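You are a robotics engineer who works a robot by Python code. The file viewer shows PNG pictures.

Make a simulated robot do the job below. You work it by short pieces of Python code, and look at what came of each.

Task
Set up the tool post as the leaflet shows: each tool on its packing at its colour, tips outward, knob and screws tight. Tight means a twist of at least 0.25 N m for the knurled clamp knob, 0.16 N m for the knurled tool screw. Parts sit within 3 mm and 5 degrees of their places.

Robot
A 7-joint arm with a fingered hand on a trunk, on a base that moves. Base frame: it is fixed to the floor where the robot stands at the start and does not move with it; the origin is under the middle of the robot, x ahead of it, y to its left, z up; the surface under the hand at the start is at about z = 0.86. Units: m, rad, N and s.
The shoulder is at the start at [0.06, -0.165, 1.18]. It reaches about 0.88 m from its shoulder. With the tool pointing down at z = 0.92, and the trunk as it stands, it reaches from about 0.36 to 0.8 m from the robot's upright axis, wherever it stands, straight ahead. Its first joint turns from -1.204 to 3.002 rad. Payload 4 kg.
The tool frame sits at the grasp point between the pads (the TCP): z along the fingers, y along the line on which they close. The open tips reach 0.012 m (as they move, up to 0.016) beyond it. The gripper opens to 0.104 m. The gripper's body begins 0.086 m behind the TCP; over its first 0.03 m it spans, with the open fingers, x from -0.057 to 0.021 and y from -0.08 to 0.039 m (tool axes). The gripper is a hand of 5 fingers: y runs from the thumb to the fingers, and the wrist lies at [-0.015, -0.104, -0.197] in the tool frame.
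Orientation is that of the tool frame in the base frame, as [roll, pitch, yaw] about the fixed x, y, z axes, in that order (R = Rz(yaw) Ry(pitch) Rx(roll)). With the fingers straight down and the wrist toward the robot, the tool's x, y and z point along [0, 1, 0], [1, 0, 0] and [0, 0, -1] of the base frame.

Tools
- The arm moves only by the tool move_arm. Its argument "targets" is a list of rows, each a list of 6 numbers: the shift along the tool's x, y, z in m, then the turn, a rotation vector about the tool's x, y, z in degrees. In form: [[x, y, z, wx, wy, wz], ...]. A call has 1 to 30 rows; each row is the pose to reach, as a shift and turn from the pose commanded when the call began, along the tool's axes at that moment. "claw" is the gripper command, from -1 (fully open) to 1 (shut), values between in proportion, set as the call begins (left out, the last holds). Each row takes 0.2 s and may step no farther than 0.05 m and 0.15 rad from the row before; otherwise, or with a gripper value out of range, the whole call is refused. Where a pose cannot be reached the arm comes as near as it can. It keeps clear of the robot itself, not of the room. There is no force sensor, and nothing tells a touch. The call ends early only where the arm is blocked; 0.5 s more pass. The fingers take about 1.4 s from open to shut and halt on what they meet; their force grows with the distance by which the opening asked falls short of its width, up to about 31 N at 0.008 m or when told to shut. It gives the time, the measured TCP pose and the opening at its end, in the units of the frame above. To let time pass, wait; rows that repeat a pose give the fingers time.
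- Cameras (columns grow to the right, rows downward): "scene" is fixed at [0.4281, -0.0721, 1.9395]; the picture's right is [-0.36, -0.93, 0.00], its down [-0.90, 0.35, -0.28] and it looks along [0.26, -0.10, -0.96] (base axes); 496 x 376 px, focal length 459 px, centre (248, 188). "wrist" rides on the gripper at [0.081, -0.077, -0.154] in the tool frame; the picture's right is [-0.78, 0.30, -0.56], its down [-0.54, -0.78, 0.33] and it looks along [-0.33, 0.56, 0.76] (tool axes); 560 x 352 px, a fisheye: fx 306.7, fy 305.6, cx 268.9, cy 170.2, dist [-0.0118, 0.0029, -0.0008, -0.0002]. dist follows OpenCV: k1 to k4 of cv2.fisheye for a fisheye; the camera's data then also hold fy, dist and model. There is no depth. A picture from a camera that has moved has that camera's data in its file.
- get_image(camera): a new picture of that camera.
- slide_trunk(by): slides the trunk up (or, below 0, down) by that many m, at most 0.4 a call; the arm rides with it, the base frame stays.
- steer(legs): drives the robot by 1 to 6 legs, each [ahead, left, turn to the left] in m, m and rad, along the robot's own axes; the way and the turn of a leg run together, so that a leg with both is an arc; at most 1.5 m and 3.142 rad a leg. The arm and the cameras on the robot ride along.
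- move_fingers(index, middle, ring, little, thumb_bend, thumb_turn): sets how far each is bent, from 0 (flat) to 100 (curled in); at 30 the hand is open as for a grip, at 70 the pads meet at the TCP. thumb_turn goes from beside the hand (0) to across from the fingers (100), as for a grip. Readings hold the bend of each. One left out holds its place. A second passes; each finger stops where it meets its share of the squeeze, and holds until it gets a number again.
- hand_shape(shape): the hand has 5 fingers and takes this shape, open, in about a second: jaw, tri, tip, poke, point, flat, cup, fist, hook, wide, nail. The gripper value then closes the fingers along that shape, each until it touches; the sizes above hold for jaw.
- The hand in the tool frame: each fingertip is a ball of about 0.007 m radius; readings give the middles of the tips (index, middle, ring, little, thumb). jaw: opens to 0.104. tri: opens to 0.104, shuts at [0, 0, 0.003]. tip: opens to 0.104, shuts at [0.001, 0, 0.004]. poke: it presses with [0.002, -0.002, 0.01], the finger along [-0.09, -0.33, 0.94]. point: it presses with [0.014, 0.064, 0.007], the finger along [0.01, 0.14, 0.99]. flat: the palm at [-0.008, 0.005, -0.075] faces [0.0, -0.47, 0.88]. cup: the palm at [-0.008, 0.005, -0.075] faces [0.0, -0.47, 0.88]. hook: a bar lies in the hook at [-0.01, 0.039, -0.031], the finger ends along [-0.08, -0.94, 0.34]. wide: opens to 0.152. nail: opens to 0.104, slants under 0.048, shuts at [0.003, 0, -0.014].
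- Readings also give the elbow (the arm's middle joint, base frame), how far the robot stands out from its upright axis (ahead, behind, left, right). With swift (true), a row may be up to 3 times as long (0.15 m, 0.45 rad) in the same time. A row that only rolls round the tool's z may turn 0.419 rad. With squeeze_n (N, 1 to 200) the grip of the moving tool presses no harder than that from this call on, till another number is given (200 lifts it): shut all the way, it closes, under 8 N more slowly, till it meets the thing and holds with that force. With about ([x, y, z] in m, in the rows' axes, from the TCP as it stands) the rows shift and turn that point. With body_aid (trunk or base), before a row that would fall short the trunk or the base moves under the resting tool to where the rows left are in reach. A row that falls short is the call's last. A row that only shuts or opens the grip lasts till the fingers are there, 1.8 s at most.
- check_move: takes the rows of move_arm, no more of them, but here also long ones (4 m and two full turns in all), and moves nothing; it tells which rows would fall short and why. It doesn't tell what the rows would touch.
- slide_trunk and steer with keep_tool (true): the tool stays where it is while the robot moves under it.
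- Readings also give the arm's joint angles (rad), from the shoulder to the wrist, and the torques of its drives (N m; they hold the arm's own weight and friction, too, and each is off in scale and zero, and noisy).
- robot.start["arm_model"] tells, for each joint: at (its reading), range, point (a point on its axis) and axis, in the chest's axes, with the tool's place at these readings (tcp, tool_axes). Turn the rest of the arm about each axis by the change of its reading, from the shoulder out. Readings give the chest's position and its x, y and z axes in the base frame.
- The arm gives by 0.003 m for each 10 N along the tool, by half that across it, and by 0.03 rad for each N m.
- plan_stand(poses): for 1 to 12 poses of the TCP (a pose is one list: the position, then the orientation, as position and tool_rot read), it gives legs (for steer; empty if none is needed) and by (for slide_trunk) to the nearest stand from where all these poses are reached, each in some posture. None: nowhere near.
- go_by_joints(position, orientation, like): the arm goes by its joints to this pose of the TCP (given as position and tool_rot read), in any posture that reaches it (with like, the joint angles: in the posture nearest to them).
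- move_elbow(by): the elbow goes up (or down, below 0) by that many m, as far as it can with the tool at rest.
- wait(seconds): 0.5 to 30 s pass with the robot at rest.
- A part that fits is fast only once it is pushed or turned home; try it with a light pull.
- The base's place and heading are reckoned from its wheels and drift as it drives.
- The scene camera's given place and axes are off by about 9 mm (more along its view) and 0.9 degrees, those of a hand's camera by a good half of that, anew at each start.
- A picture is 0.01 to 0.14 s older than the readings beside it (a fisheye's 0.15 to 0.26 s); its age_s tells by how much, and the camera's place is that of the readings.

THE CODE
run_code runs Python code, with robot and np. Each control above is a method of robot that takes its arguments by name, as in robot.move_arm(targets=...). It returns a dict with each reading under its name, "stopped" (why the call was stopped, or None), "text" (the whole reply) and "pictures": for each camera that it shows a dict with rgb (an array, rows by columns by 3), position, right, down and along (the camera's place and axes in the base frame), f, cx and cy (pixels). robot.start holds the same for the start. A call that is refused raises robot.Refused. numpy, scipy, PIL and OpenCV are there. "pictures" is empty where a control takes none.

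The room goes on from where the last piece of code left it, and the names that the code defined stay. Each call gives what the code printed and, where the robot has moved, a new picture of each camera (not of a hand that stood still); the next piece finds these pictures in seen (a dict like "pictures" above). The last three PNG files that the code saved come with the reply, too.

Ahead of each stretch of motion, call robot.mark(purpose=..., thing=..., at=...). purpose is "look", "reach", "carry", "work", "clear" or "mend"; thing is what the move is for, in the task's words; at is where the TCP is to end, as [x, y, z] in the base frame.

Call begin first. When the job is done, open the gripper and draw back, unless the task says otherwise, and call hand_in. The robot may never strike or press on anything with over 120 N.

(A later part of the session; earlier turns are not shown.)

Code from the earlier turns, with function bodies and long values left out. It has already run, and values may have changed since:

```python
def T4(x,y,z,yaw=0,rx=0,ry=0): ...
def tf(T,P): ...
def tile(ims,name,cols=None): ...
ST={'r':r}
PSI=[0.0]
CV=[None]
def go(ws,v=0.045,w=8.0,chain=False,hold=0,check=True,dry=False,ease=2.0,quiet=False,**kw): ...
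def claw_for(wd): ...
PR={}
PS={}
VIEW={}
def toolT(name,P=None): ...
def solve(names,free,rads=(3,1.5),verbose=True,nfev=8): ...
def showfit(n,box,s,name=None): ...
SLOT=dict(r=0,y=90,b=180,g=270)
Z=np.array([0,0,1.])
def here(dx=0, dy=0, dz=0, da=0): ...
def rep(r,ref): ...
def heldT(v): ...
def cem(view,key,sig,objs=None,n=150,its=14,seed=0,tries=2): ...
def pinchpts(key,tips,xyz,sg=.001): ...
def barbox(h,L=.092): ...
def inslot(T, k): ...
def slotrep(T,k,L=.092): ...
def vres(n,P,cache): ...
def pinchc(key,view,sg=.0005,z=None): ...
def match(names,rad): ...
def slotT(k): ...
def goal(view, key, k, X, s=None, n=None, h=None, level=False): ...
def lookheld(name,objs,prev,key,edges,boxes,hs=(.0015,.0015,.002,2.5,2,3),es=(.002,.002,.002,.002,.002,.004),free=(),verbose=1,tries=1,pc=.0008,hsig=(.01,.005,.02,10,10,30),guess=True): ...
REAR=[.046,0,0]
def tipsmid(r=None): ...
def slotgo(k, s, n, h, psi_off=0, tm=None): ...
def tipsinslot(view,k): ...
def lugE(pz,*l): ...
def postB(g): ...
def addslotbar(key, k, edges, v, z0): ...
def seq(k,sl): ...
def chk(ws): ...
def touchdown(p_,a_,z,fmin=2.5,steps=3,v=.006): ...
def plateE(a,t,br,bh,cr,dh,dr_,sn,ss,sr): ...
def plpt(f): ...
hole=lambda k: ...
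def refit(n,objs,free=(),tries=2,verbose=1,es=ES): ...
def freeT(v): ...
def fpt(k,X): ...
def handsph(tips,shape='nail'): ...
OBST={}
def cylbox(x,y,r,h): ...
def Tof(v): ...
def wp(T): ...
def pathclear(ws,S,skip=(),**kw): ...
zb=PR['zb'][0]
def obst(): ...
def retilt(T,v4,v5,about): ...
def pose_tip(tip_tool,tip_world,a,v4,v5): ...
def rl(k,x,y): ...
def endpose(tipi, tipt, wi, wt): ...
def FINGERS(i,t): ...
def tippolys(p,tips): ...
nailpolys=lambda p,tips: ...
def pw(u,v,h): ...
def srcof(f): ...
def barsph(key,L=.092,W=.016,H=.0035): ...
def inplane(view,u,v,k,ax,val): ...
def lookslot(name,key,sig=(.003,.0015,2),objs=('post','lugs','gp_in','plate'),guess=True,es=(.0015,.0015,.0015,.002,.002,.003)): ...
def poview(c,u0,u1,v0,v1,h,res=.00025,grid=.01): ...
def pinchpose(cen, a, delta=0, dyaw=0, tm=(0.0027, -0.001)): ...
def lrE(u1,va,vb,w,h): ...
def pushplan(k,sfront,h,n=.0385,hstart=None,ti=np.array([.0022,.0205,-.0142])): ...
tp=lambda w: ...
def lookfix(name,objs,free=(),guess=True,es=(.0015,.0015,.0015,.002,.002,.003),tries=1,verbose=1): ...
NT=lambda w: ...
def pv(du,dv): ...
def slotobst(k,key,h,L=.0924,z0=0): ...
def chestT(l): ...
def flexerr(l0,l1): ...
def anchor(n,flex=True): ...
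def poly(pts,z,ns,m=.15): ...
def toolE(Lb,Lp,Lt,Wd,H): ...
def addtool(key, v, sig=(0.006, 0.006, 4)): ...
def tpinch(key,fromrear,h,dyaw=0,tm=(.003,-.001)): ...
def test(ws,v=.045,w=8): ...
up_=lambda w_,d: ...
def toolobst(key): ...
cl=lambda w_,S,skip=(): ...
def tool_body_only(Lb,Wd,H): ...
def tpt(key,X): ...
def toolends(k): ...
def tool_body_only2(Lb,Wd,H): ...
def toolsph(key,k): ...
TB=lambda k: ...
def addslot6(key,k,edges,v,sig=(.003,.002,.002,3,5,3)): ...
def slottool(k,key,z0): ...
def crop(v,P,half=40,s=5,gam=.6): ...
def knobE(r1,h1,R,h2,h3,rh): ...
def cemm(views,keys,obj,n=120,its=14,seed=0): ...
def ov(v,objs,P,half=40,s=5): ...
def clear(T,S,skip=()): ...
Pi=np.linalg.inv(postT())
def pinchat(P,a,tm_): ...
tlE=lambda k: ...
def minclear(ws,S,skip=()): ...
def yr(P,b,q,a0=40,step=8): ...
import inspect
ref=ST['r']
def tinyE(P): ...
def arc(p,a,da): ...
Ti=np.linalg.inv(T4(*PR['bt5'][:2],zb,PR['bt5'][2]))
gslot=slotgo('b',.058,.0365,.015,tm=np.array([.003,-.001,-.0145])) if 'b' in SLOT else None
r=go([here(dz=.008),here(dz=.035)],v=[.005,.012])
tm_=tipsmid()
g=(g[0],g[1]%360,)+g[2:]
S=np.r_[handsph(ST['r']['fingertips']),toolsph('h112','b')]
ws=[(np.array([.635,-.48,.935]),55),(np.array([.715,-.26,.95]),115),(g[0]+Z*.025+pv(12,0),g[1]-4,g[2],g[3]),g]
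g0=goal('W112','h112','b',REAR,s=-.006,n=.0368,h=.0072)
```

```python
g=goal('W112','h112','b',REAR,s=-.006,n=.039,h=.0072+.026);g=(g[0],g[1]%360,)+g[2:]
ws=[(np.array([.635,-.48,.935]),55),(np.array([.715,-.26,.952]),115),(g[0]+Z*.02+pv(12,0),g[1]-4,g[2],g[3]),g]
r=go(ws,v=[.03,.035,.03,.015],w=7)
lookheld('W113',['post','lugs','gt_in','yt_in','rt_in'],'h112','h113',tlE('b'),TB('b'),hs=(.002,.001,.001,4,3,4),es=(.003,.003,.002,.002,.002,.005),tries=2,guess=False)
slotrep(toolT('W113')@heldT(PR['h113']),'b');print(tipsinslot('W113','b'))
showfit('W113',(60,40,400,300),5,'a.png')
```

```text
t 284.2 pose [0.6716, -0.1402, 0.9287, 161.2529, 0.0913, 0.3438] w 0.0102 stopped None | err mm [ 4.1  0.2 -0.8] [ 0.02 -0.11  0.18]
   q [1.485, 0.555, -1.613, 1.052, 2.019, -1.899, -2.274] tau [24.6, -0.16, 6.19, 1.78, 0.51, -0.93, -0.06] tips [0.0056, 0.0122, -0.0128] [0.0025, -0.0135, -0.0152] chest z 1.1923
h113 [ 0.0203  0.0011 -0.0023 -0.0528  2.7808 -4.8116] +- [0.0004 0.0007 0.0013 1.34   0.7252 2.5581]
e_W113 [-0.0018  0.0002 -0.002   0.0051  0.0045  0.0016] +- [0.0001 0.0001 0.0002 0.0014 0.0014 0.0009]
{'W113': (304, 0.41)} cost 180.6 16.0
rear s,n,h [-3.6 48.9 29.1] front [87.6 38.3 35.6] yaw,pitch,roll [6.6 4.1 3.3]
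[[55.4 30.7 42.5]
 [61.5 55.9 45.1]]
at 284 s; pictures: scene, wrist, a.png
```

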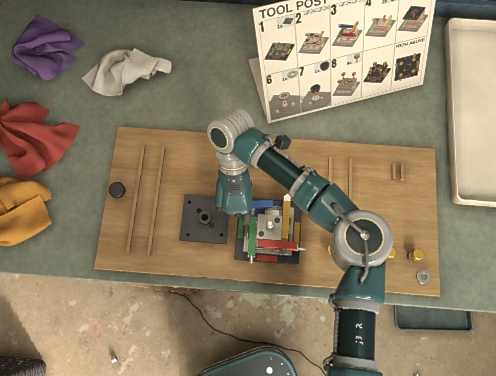

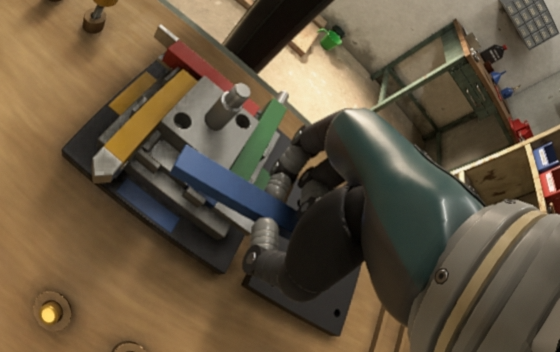

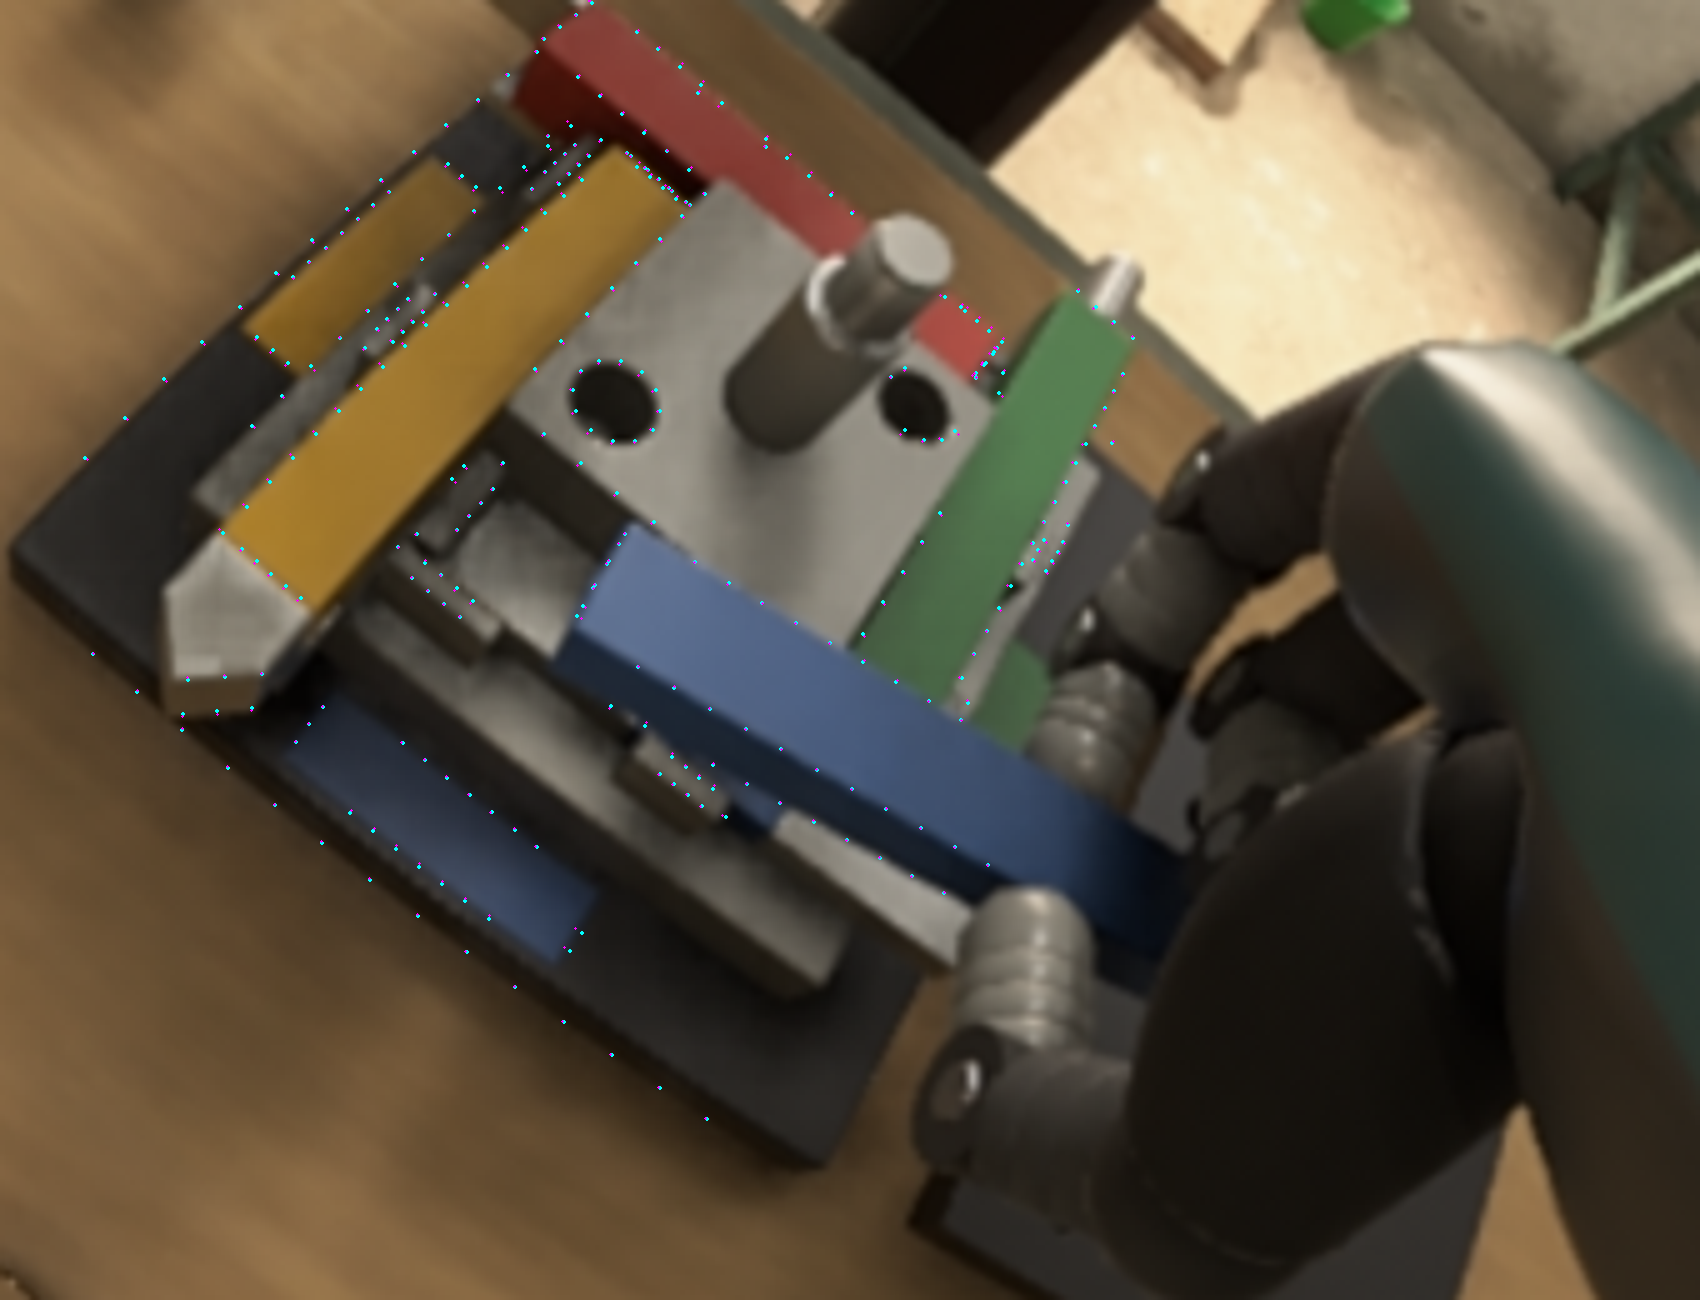

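```python
objs=['post','lugs','gt_in','yt_in','rt_in','plate']
PS['e_W113']=(np.zeros(6),np.array([.004,.004,.003,.008,.008,.008]))
PR['e_W113'][:]=0
print(cem('W113','e_W113',(.004,.004,.003,.008,.008,.008),objs,n=120,its=14,tries=2))
VIEW['W113']['objs']=objs+['bp_in','h113'];VIEW['W113']['M']={}
solve(['W113'],['h113'],(2.5,1.5,1.2))
slotrep(toolT('W113')@heldT(PR['h113']),'b');print(tipsinslot('W113','b'))
showfit('W113',(50,20,390,340),5,'a.png')
```

```text
(np.float64(276.3257008195067), array([-0.0012,  0.0001,  0.    ,  0.007 , -0.0033,  0.0023]))
h113 [ 0.0203  0.0011 -0.0023 -0.2473  2.6828 -4.383 ] +- [0.0005 0.0007 0.0013 1.3227 0.7205 2.5347]
e_W113 [-0.0015 -0.      0.0006  0.0234 -0.0025  0.002 ] +- [0.0001 0.0001 0.0001 0.0018 0.0012 0.0008]
{'W113': (354, 0.32)} cost 201.7 9.5
rear s,n,h [-3.7 49.3 31.4] front [87.4 38.3 37.9] yaw,pitch,roll [6.9 4.1 4.3]
[[55.3 30.8 44.8]
 [61.3 55.9 47.9]]
at 284 s; pictures: a.png
```

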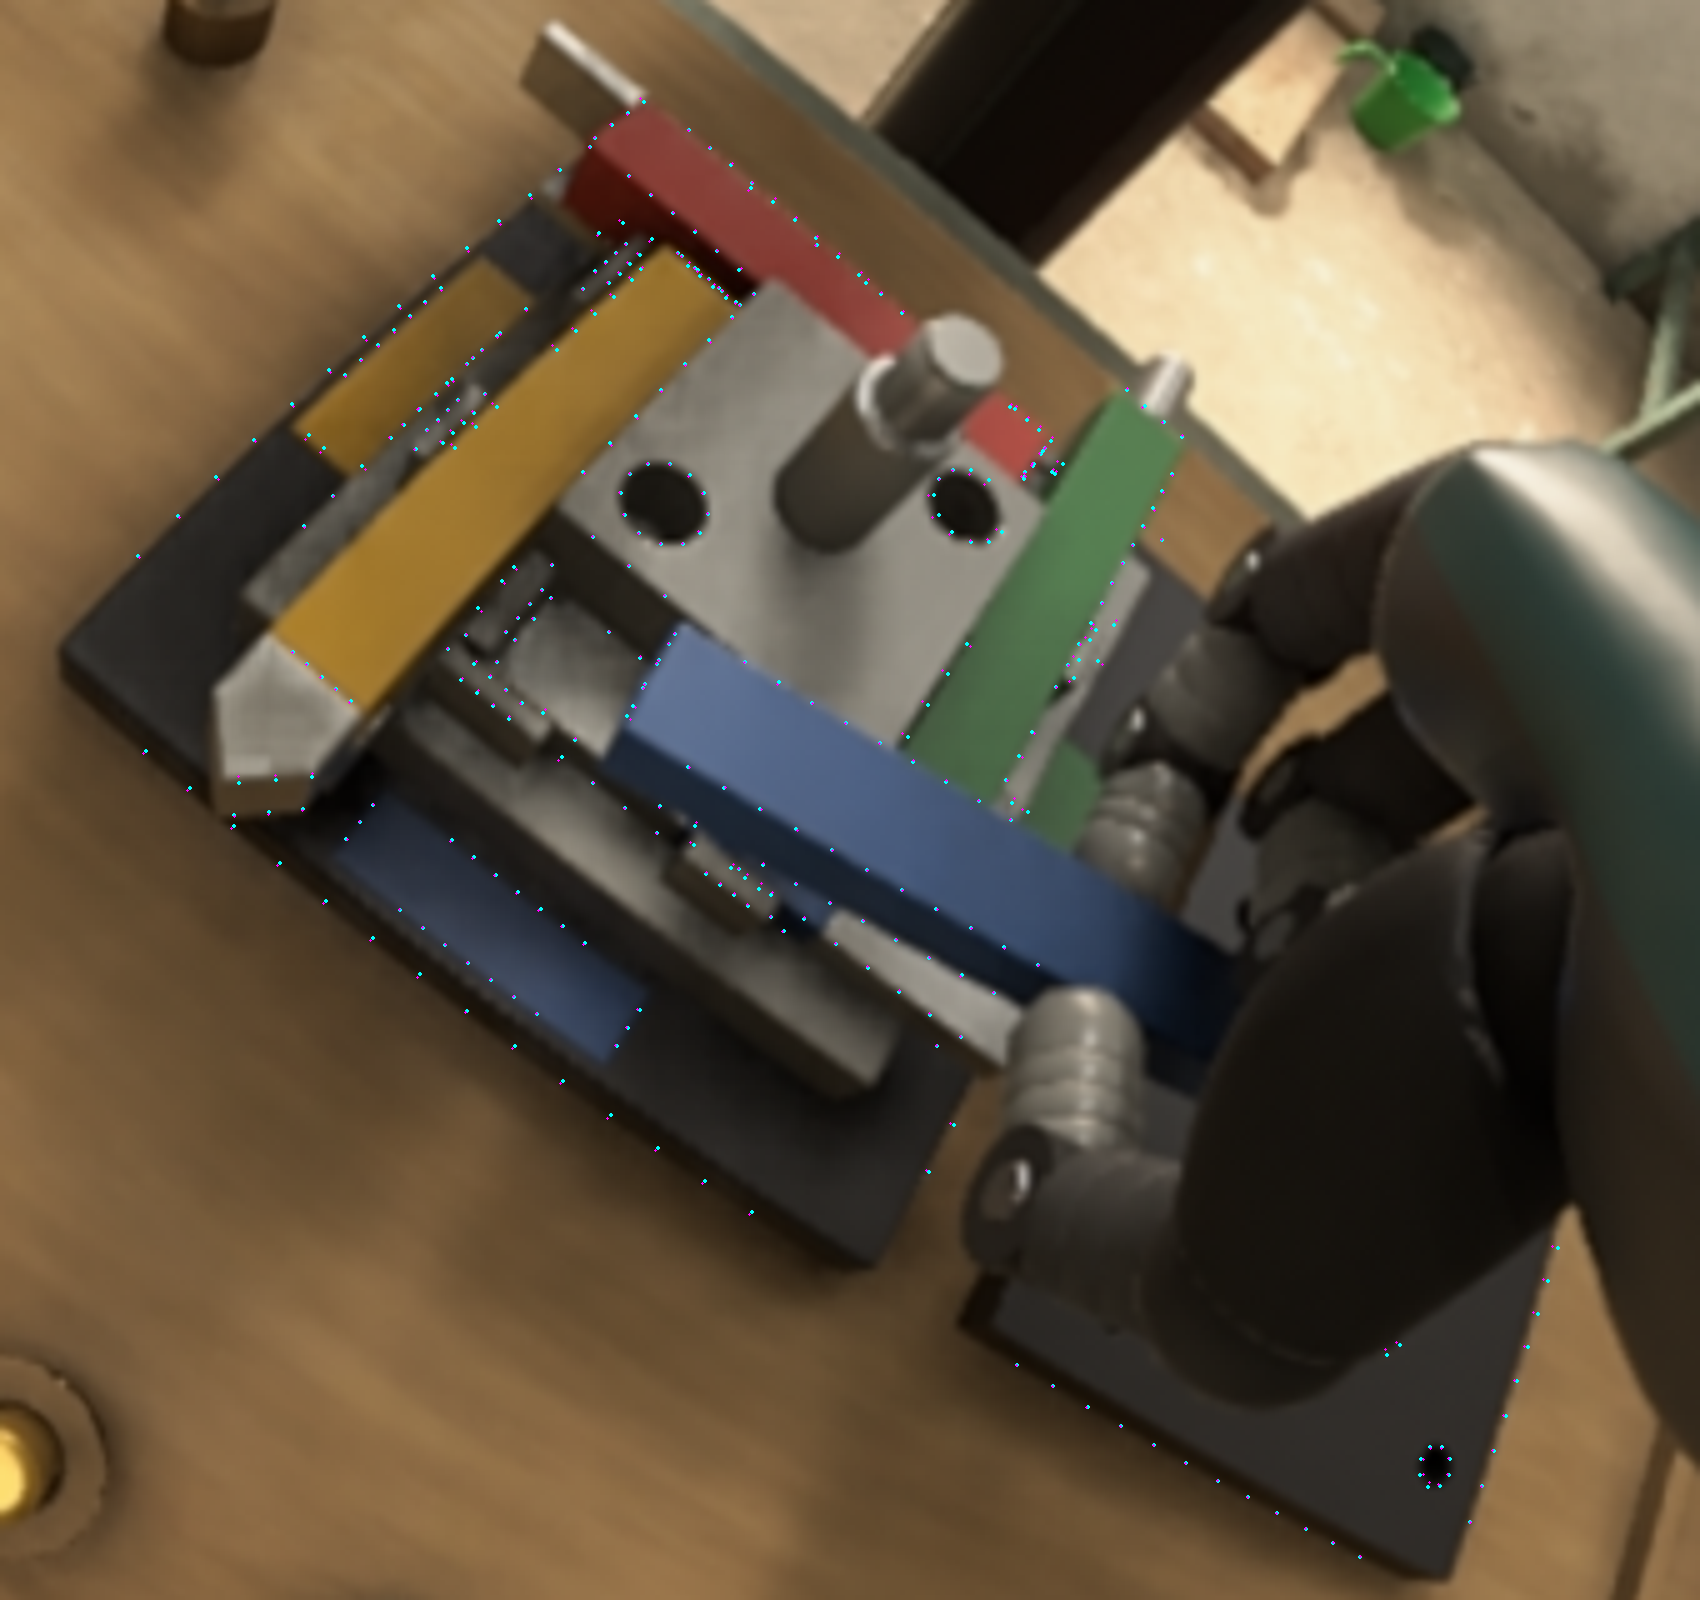

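```python
PS['e_W113']=(np.zeros(6),np.array([.003,.003,.002,.003,.003,.004]));solve(['W113'],['h113'],(1.5,1.2))
print(anchor('W113').round(4))
g=goal('W113','h113','b',REAR,s=-.0055,n=.0385,h=.0165);print(g)
g=(g[0],g[1],0,0)
S=np.r_[handsph(ST['r']['fingertips']),toolsph('h113','b')];cl(g,S)
r=go([(g[0]+Z*.010,g[1]),g],v=.006,w=4)
lookheld('W114',objs,'h113','h114',tlE('b'),TB('b'),hs=(.001,.001,.001,2,2,3),tries=1)
slotrep(toolT('W114')@heldT(PR['h114']),'b');print(tipsinslot('W114','b'))
showfit('W114',(60,30,330,280),6,'a.png')
```

```text
h113 [ 0.0202  0.0011 -0.0023  0.1372  2.6246 -5.1228] +- [0.0004 0.0007 0.0013 1.3482 0.7268 2.5718]
e_W113 [-0.0016 -0.0002 -0.0003  0.0131 -0.0041  0.0037] +- [0.0001 0.0001 0.0002 0.0015 0.0013 0.0008]
{'W113': (355, 0.36)} cost 220.6 22.6
[  0.6701  -0.1421   0.9275 161.1538   1.017    0.2342]
(array([ 0.6689, -0.1398,  0.9136]), np.float64(154.7846172433915), np.float64(1.0169785051396063), np.float64(0.2341598710372578))
[(2.2, 'post', 141), (8.2, 'gt', 121), (8.7, 'bp', 141)]
t 285.7 pose [0.6663, -0.1398, 0.915, 154.8355, -0.034, -0.1719] w 0.0102 stopped None | err mm [-2.6 -0.   1.4] [ 0.05 -0.03 -0.17]
   q [1.45, 0.599, -1.59, 1.086, 2.039, -1.836, -2.187] tau [23.64, -0.95, 6.4, 1.66, 0.52, -0.67, -0.15] tips [0.0056, 0.0122, -0.0128] [0.0025, -0.0135, -0.0152] chest z 1.1923
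h114 [ 0.0206  0.0004 -0.0034 -0.1178  2.9966 -4.5186] +- [0.0004 0.0006 0.0012 1.2345 0.7077 2.3777]
e_W114 [ 0.0001  0.0008 -0.      0.0074 -0.0031 -0.0002] +- [0.0001 0.0001 0.0001 0.0014 0.0011 0.0007]
{'W114': (317, 0.44)} cost 219.2 16.5
rear s,n,h [-7.3 38.  18.3] front [84.4 37.6 25.9] yaw,pitch,roll [0.3 4.7 3.3]
[[53.5 25.9 31.4]
 [56.6 51.6 34. ]]
at 286 s; pictures: scene, wrist, a.png
```

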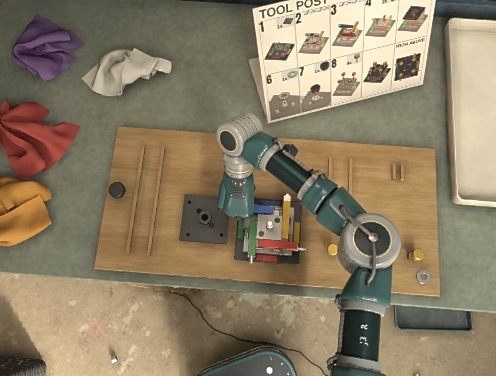

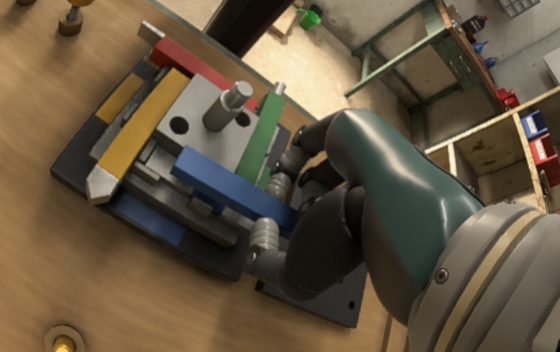

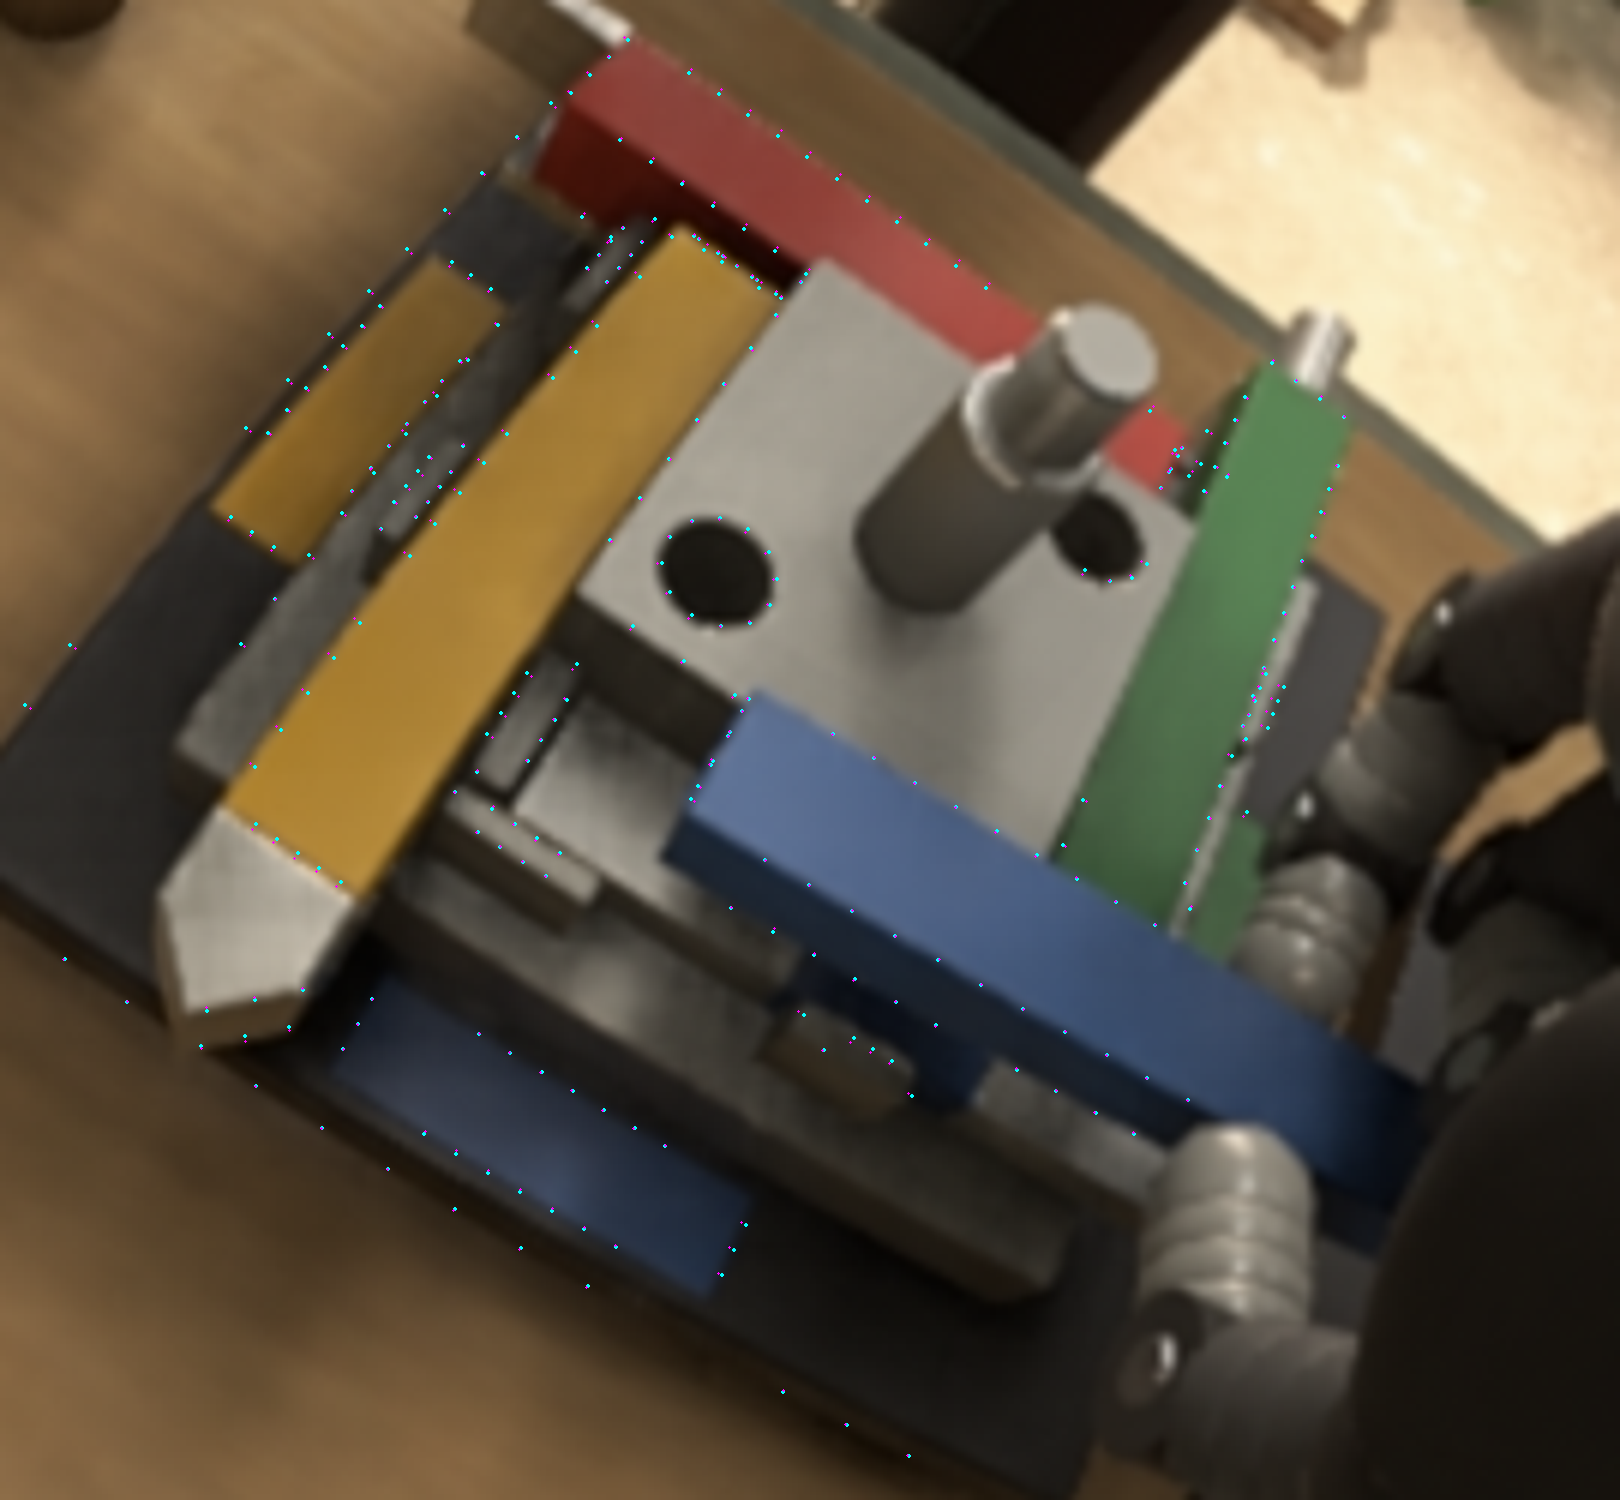

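```python
print(anchor('W114').round(4));ref=ST['r']
def sn(k,ds=0,dn=0,dh=0): return slotT(k)[:3,:3]@np.array([-ds,dn,dh])/1000
p0=CV[0][:3];a0=CV[0][3]-.3
r=go([(p0+sn('b',2.4,-.6,-4),a0),(p0+sn('b',2.4,-.6,-16),a0)],v=.004,w=4);rep(r,ref)
lookheld('W115',objs,'h114','h115',tlE('b'),TB('b'),hs=(.001,.001,.002,2,2,4),tries=1)
slotrep(toolT('W115')@heldT(PR['h115']),'b');print(tipsinslot('W115','b'))
showfit('W115',(60,30,330,280),6,'a.png')
```

```text
[  0.6671  -0.1403   0.9142 154.8689   0.302   -0.2062]
t 287.8 pose [0.6678, -0.1358, 0.9005, 154.4916, 0.1485, -0.1146] w 0.0103 stopped None | err mm [0.2 2.  2.3] [-0.08  0.15 -0.11]
   q [1.422, 0.585, -1.59, 1.075, 2.021, -1.81, -2.192] tau [21.49, -1.5, 5.99, 2.21, 0.66, -0.29, -0.14] tips [0.0025, 0.0118, -0.0146] [0.0025, -0.0135, -0.0152] chest z 1.1924
z 0.9005 cmd 0.8982 F [ 0.7 -1.7  3.3] tips [0.0025, 0.0118, -0.0146] [0.0025, -0.0135, -0.0152] w 0.0103
h115 [ 0.0204 -0.0008 -0.0072  0.3214  1.811   1.2245] +- [0.0006 0.0005 0.0009 1.1933 0.7524 2.1368]
e_W115 [-0.0001 -0.0002 -0.001   0.0023 -0.0001  0.0003] +- [0.0001 0.0001 0.0001 0.0012 0.0009 0.0006]
{'W115': (316, 0.39)} cost 195.1 1.9
rear s,n,h [-3.6 38.  10.5] front [88.4 38.5  8.7] yaw,pitch,roll [-0.3 -1.1  2.1]
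[[60.3 25.7 16.9]
 [60.3 51.  17.7]]
at 288 s; pictures: scene, wrist, a.png
```

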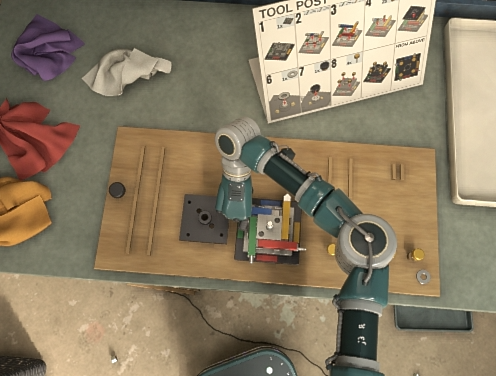

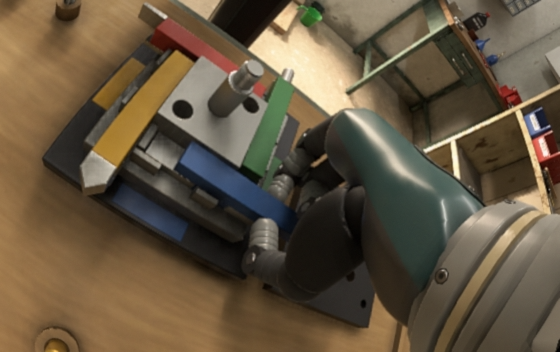

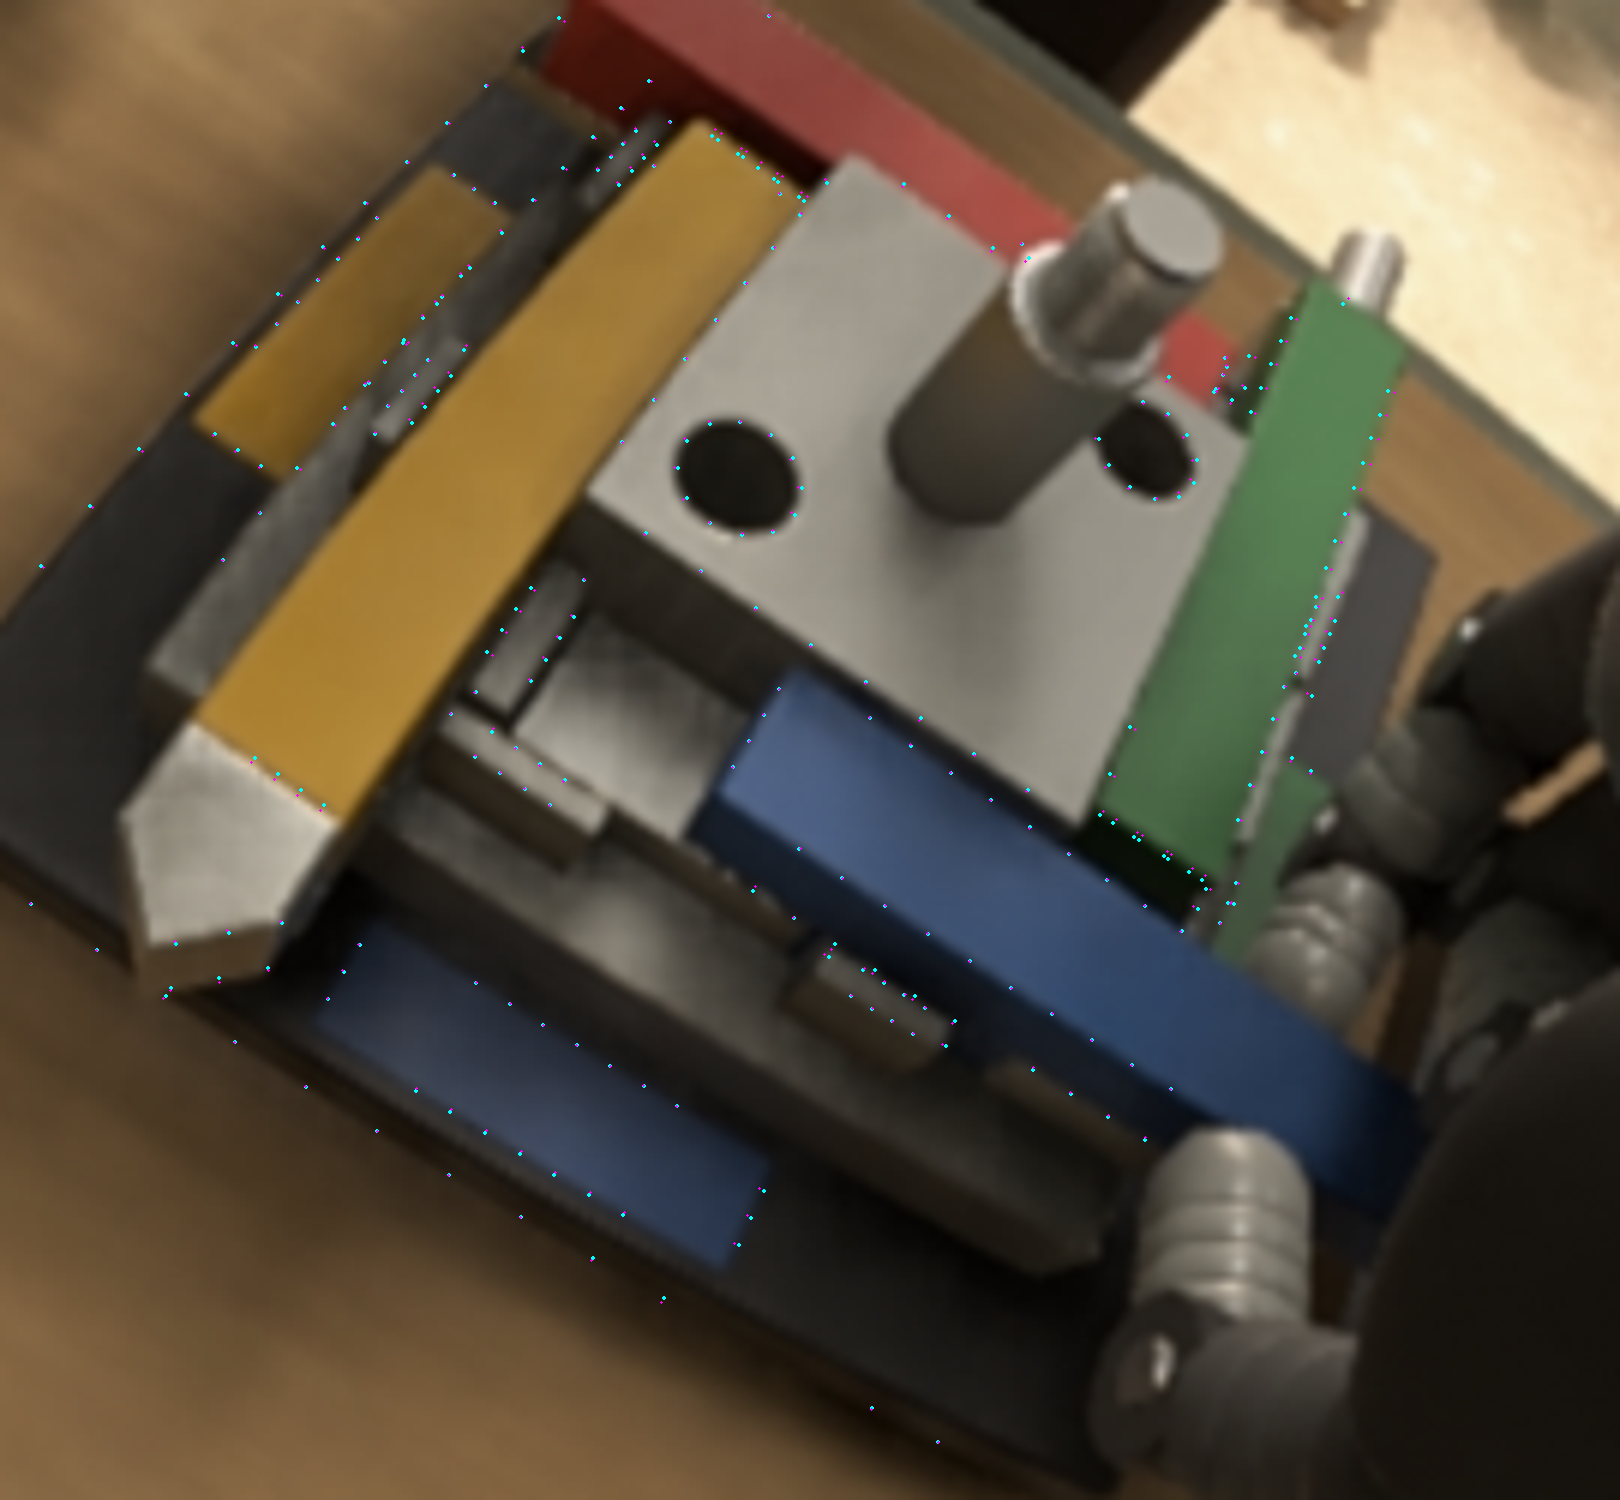

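```python
print(anchor('W115').round(4))
robot.mark(purpose='work',thing='blue tool',at=[float(x) for x in CV[0][:3]])
g=slotgo('b',.0795,.0372,.0145,tm=np.array([.0026,-.0006,-.0145]));print(g)
p0=CV[0][:3]
r=go([(p0+sn('b',.5,0,0),g[1]),g],v=[.0005,.008],claw=claw_for(.021),squeeze_n=200);rep(r,ref)
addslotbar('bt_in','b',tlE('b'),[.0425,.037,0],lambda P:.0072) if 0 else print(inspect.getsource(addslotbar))
print(PR['yt_in'],PR['bp_in'])
```

```text
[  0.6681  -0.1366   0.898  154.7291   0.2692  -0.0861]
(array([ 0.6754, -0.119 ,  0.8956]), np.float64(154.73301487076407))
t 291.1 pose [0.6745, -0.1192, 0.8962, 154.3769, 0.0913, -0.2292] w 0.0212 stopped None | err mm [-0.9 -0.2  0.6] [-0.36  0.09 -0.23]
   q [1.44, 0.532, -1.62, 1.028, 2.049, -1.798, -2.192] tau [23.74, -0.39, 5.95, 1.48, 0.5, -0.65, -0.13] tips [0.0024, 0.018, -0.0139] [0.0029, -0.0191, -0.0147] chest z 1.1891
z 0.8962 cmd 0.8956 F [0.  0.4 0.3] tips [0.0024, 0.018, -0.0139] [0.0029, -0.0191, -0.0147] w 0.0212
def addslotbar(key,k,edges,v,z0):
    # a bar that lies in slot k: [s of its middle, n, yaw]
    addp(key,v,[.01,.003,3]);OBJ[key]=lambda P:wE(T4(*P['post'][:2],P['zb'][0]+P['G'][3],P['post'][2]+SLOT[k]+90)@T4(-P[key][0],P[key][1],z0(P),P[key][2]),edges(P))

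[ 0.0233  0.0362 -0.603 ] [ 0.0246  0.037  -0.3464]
at 291 s; pictures: scene, wrist
```

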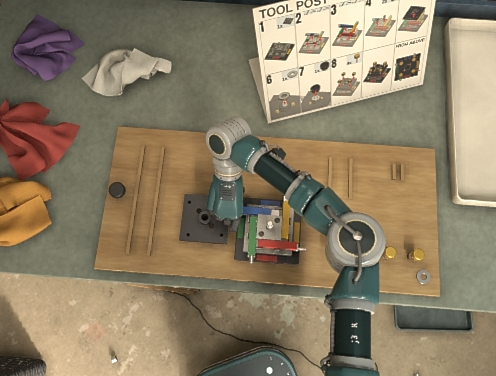

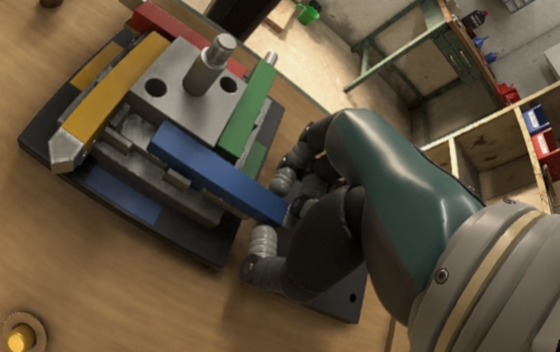

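```python
addslotbar('bt_in','b',tlE('b'),[.0425,.037,0],lambda P:.0072)
lookslot('W116','bt_in',objs=objs);print(tipsinslot('W116','b'))
showfit('W116',(40,20,330,280),5,'a.png')
```

```text
bt_in [ 0.0435  0.0361 -0.5943] +- [0.0001 0.0001 0.1603]
e_W116 [ 0.0008  0.     -0.0021 -0.0007  0.0025 -0.0012] +- [0.0001 0.0001 0.0001 0.0012 0.0008 0.0006]
{'W116': (326, 0.25)} cost 133.4 4.3
[[80.4 19.2 13.3]
 [79.9 56.3 14.1]]
at 291 s; pictures: a.png
```

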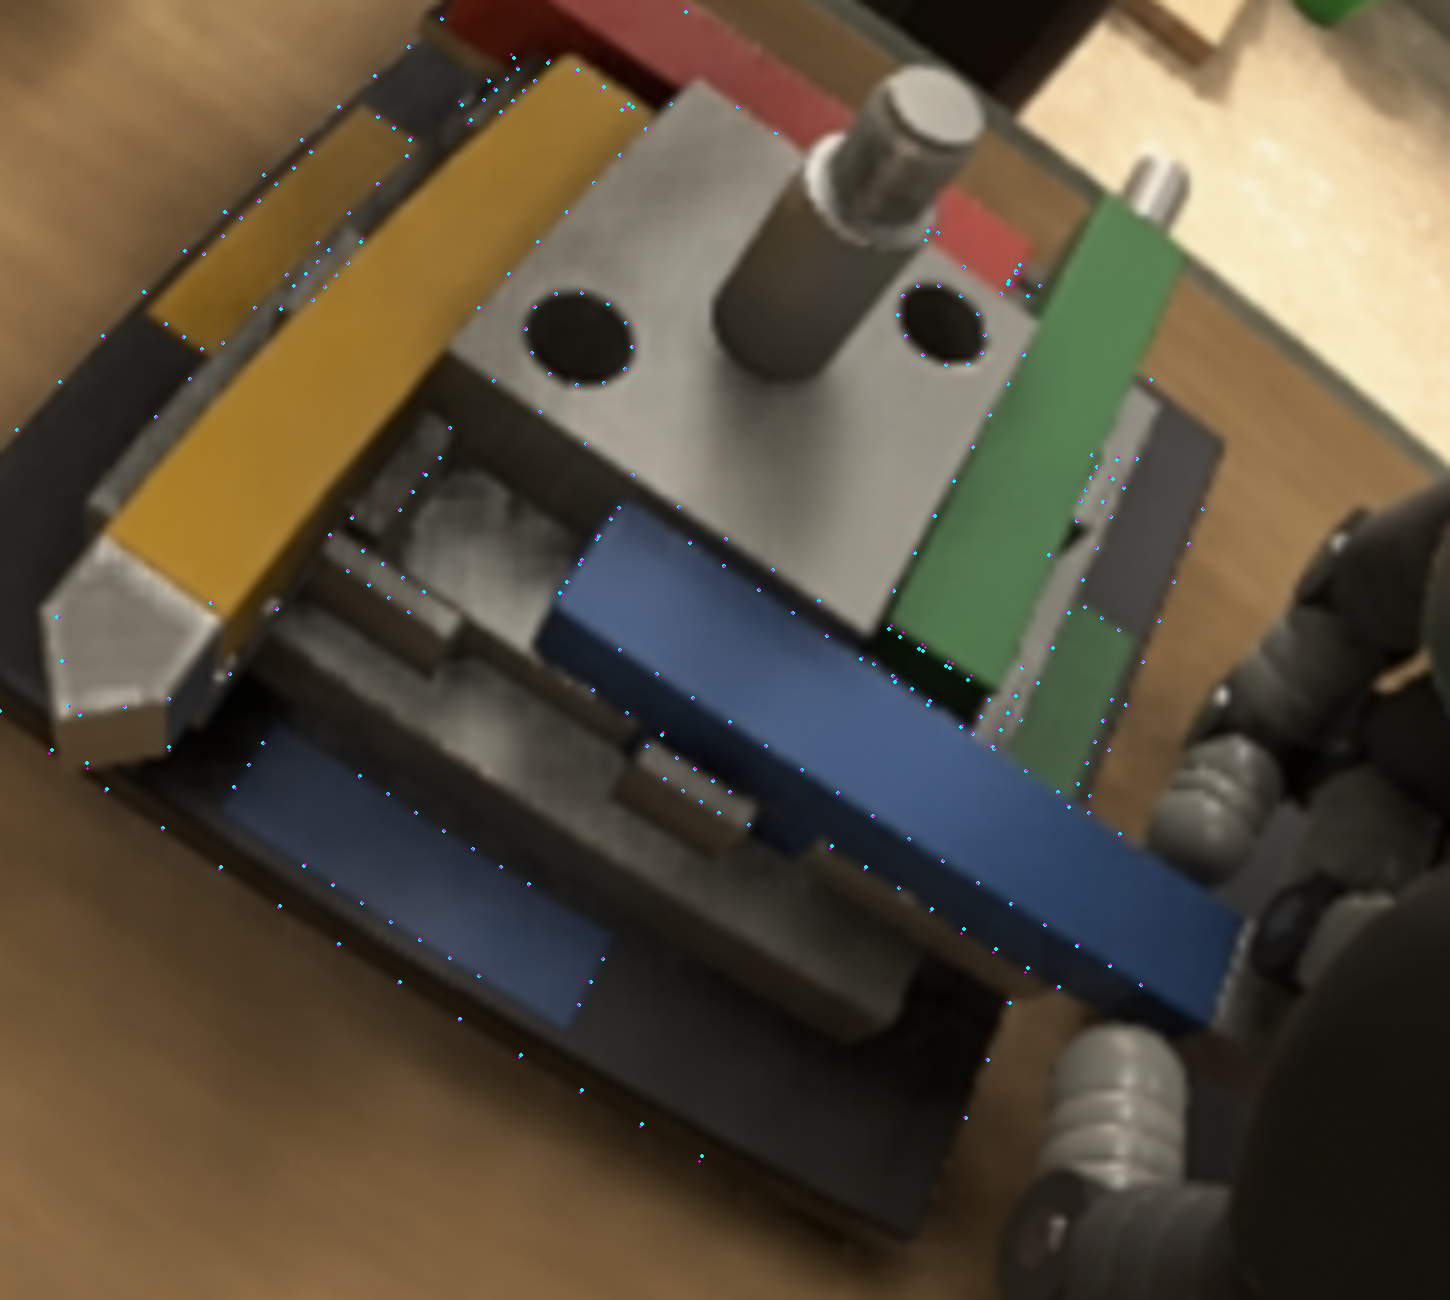

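```python
anchor('W116');ref=ST['r']
p0=CV[0][:3];a0=PR['post'][2]+180
r=go([(p0+sn('b',0,-.7,.3),a0)],hold=2,claw=1,squeeze_n=9)
r=go([(p0+sn('b',-21.5,-.7,.3),a0)],v=.005);rep(r,ref)
PR['bt_in'][0]=.0235;lookslot('W117','bt_in',objs=objs);print(tipsinslot('W117','b'))
showfit('W117',(40,20,330,280),5,'a.png')
```

```text
t 292.6 pose [0.6734, -0.1189, 0.8941, 154.8354, -0.0913, 0.1146] w 0.0113 stopped None | err mm [-1.7 -0.8 -1. ] [ 0.1  -0.09  0.11]
   q [1.435, 0.529, -1.62, 1.026, 2.046, -1.801, -2.196] tau [23.66, -0.75, 5.87, 1.79, 0.53, -0.61, -0.12] tips [0.0031, 0.012, -0.0133] [0.0026, -0.0142, -0.0151] chest z 1.1891
t 294.2 pose [0.6694, -0.1276, 0.8957, 155.0071, 0.0913, -0.2865] w 0.0109 stopped None | err mm [3.5 9.9 0.6] [ 0.27  0.09 -0.29]
   q [1.431, 0.578, -1.611, 1.073, 2.039, -1.799, -2.203] tau [20.92, 5.53, 2.95, -0.67, -1.0, -4.37, 0.31] tips [0.0031, 0.012, -0.0133] [-0.0028, -0.0136, -0.015] chest z 1.1895
z 0.8957 cmd 0.8951 F [10.4 13.9 -2.4] tips [0.0031, 0.012, -0.0133] [-0.0028, -0.0136, -0.015] w 0.0109
bt_in [0.0194 0.036  1.9437] +- [0.0001 0.0001 0.1607]
e_W117 [ 0.0004 -0.0003 -0.0016 -0.0016  0.0021 -0.001 ] +- [0.0001 0.0001 0.0001 0.0012 0.0008 0.0006]
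{'W117': (321, 0.29)} cost 158.3 3.2
[[68.3 24.4 12.2]
 [74.5 49.9 13.9]]
at 294 s; pictures: scene, wrist, a.png
```

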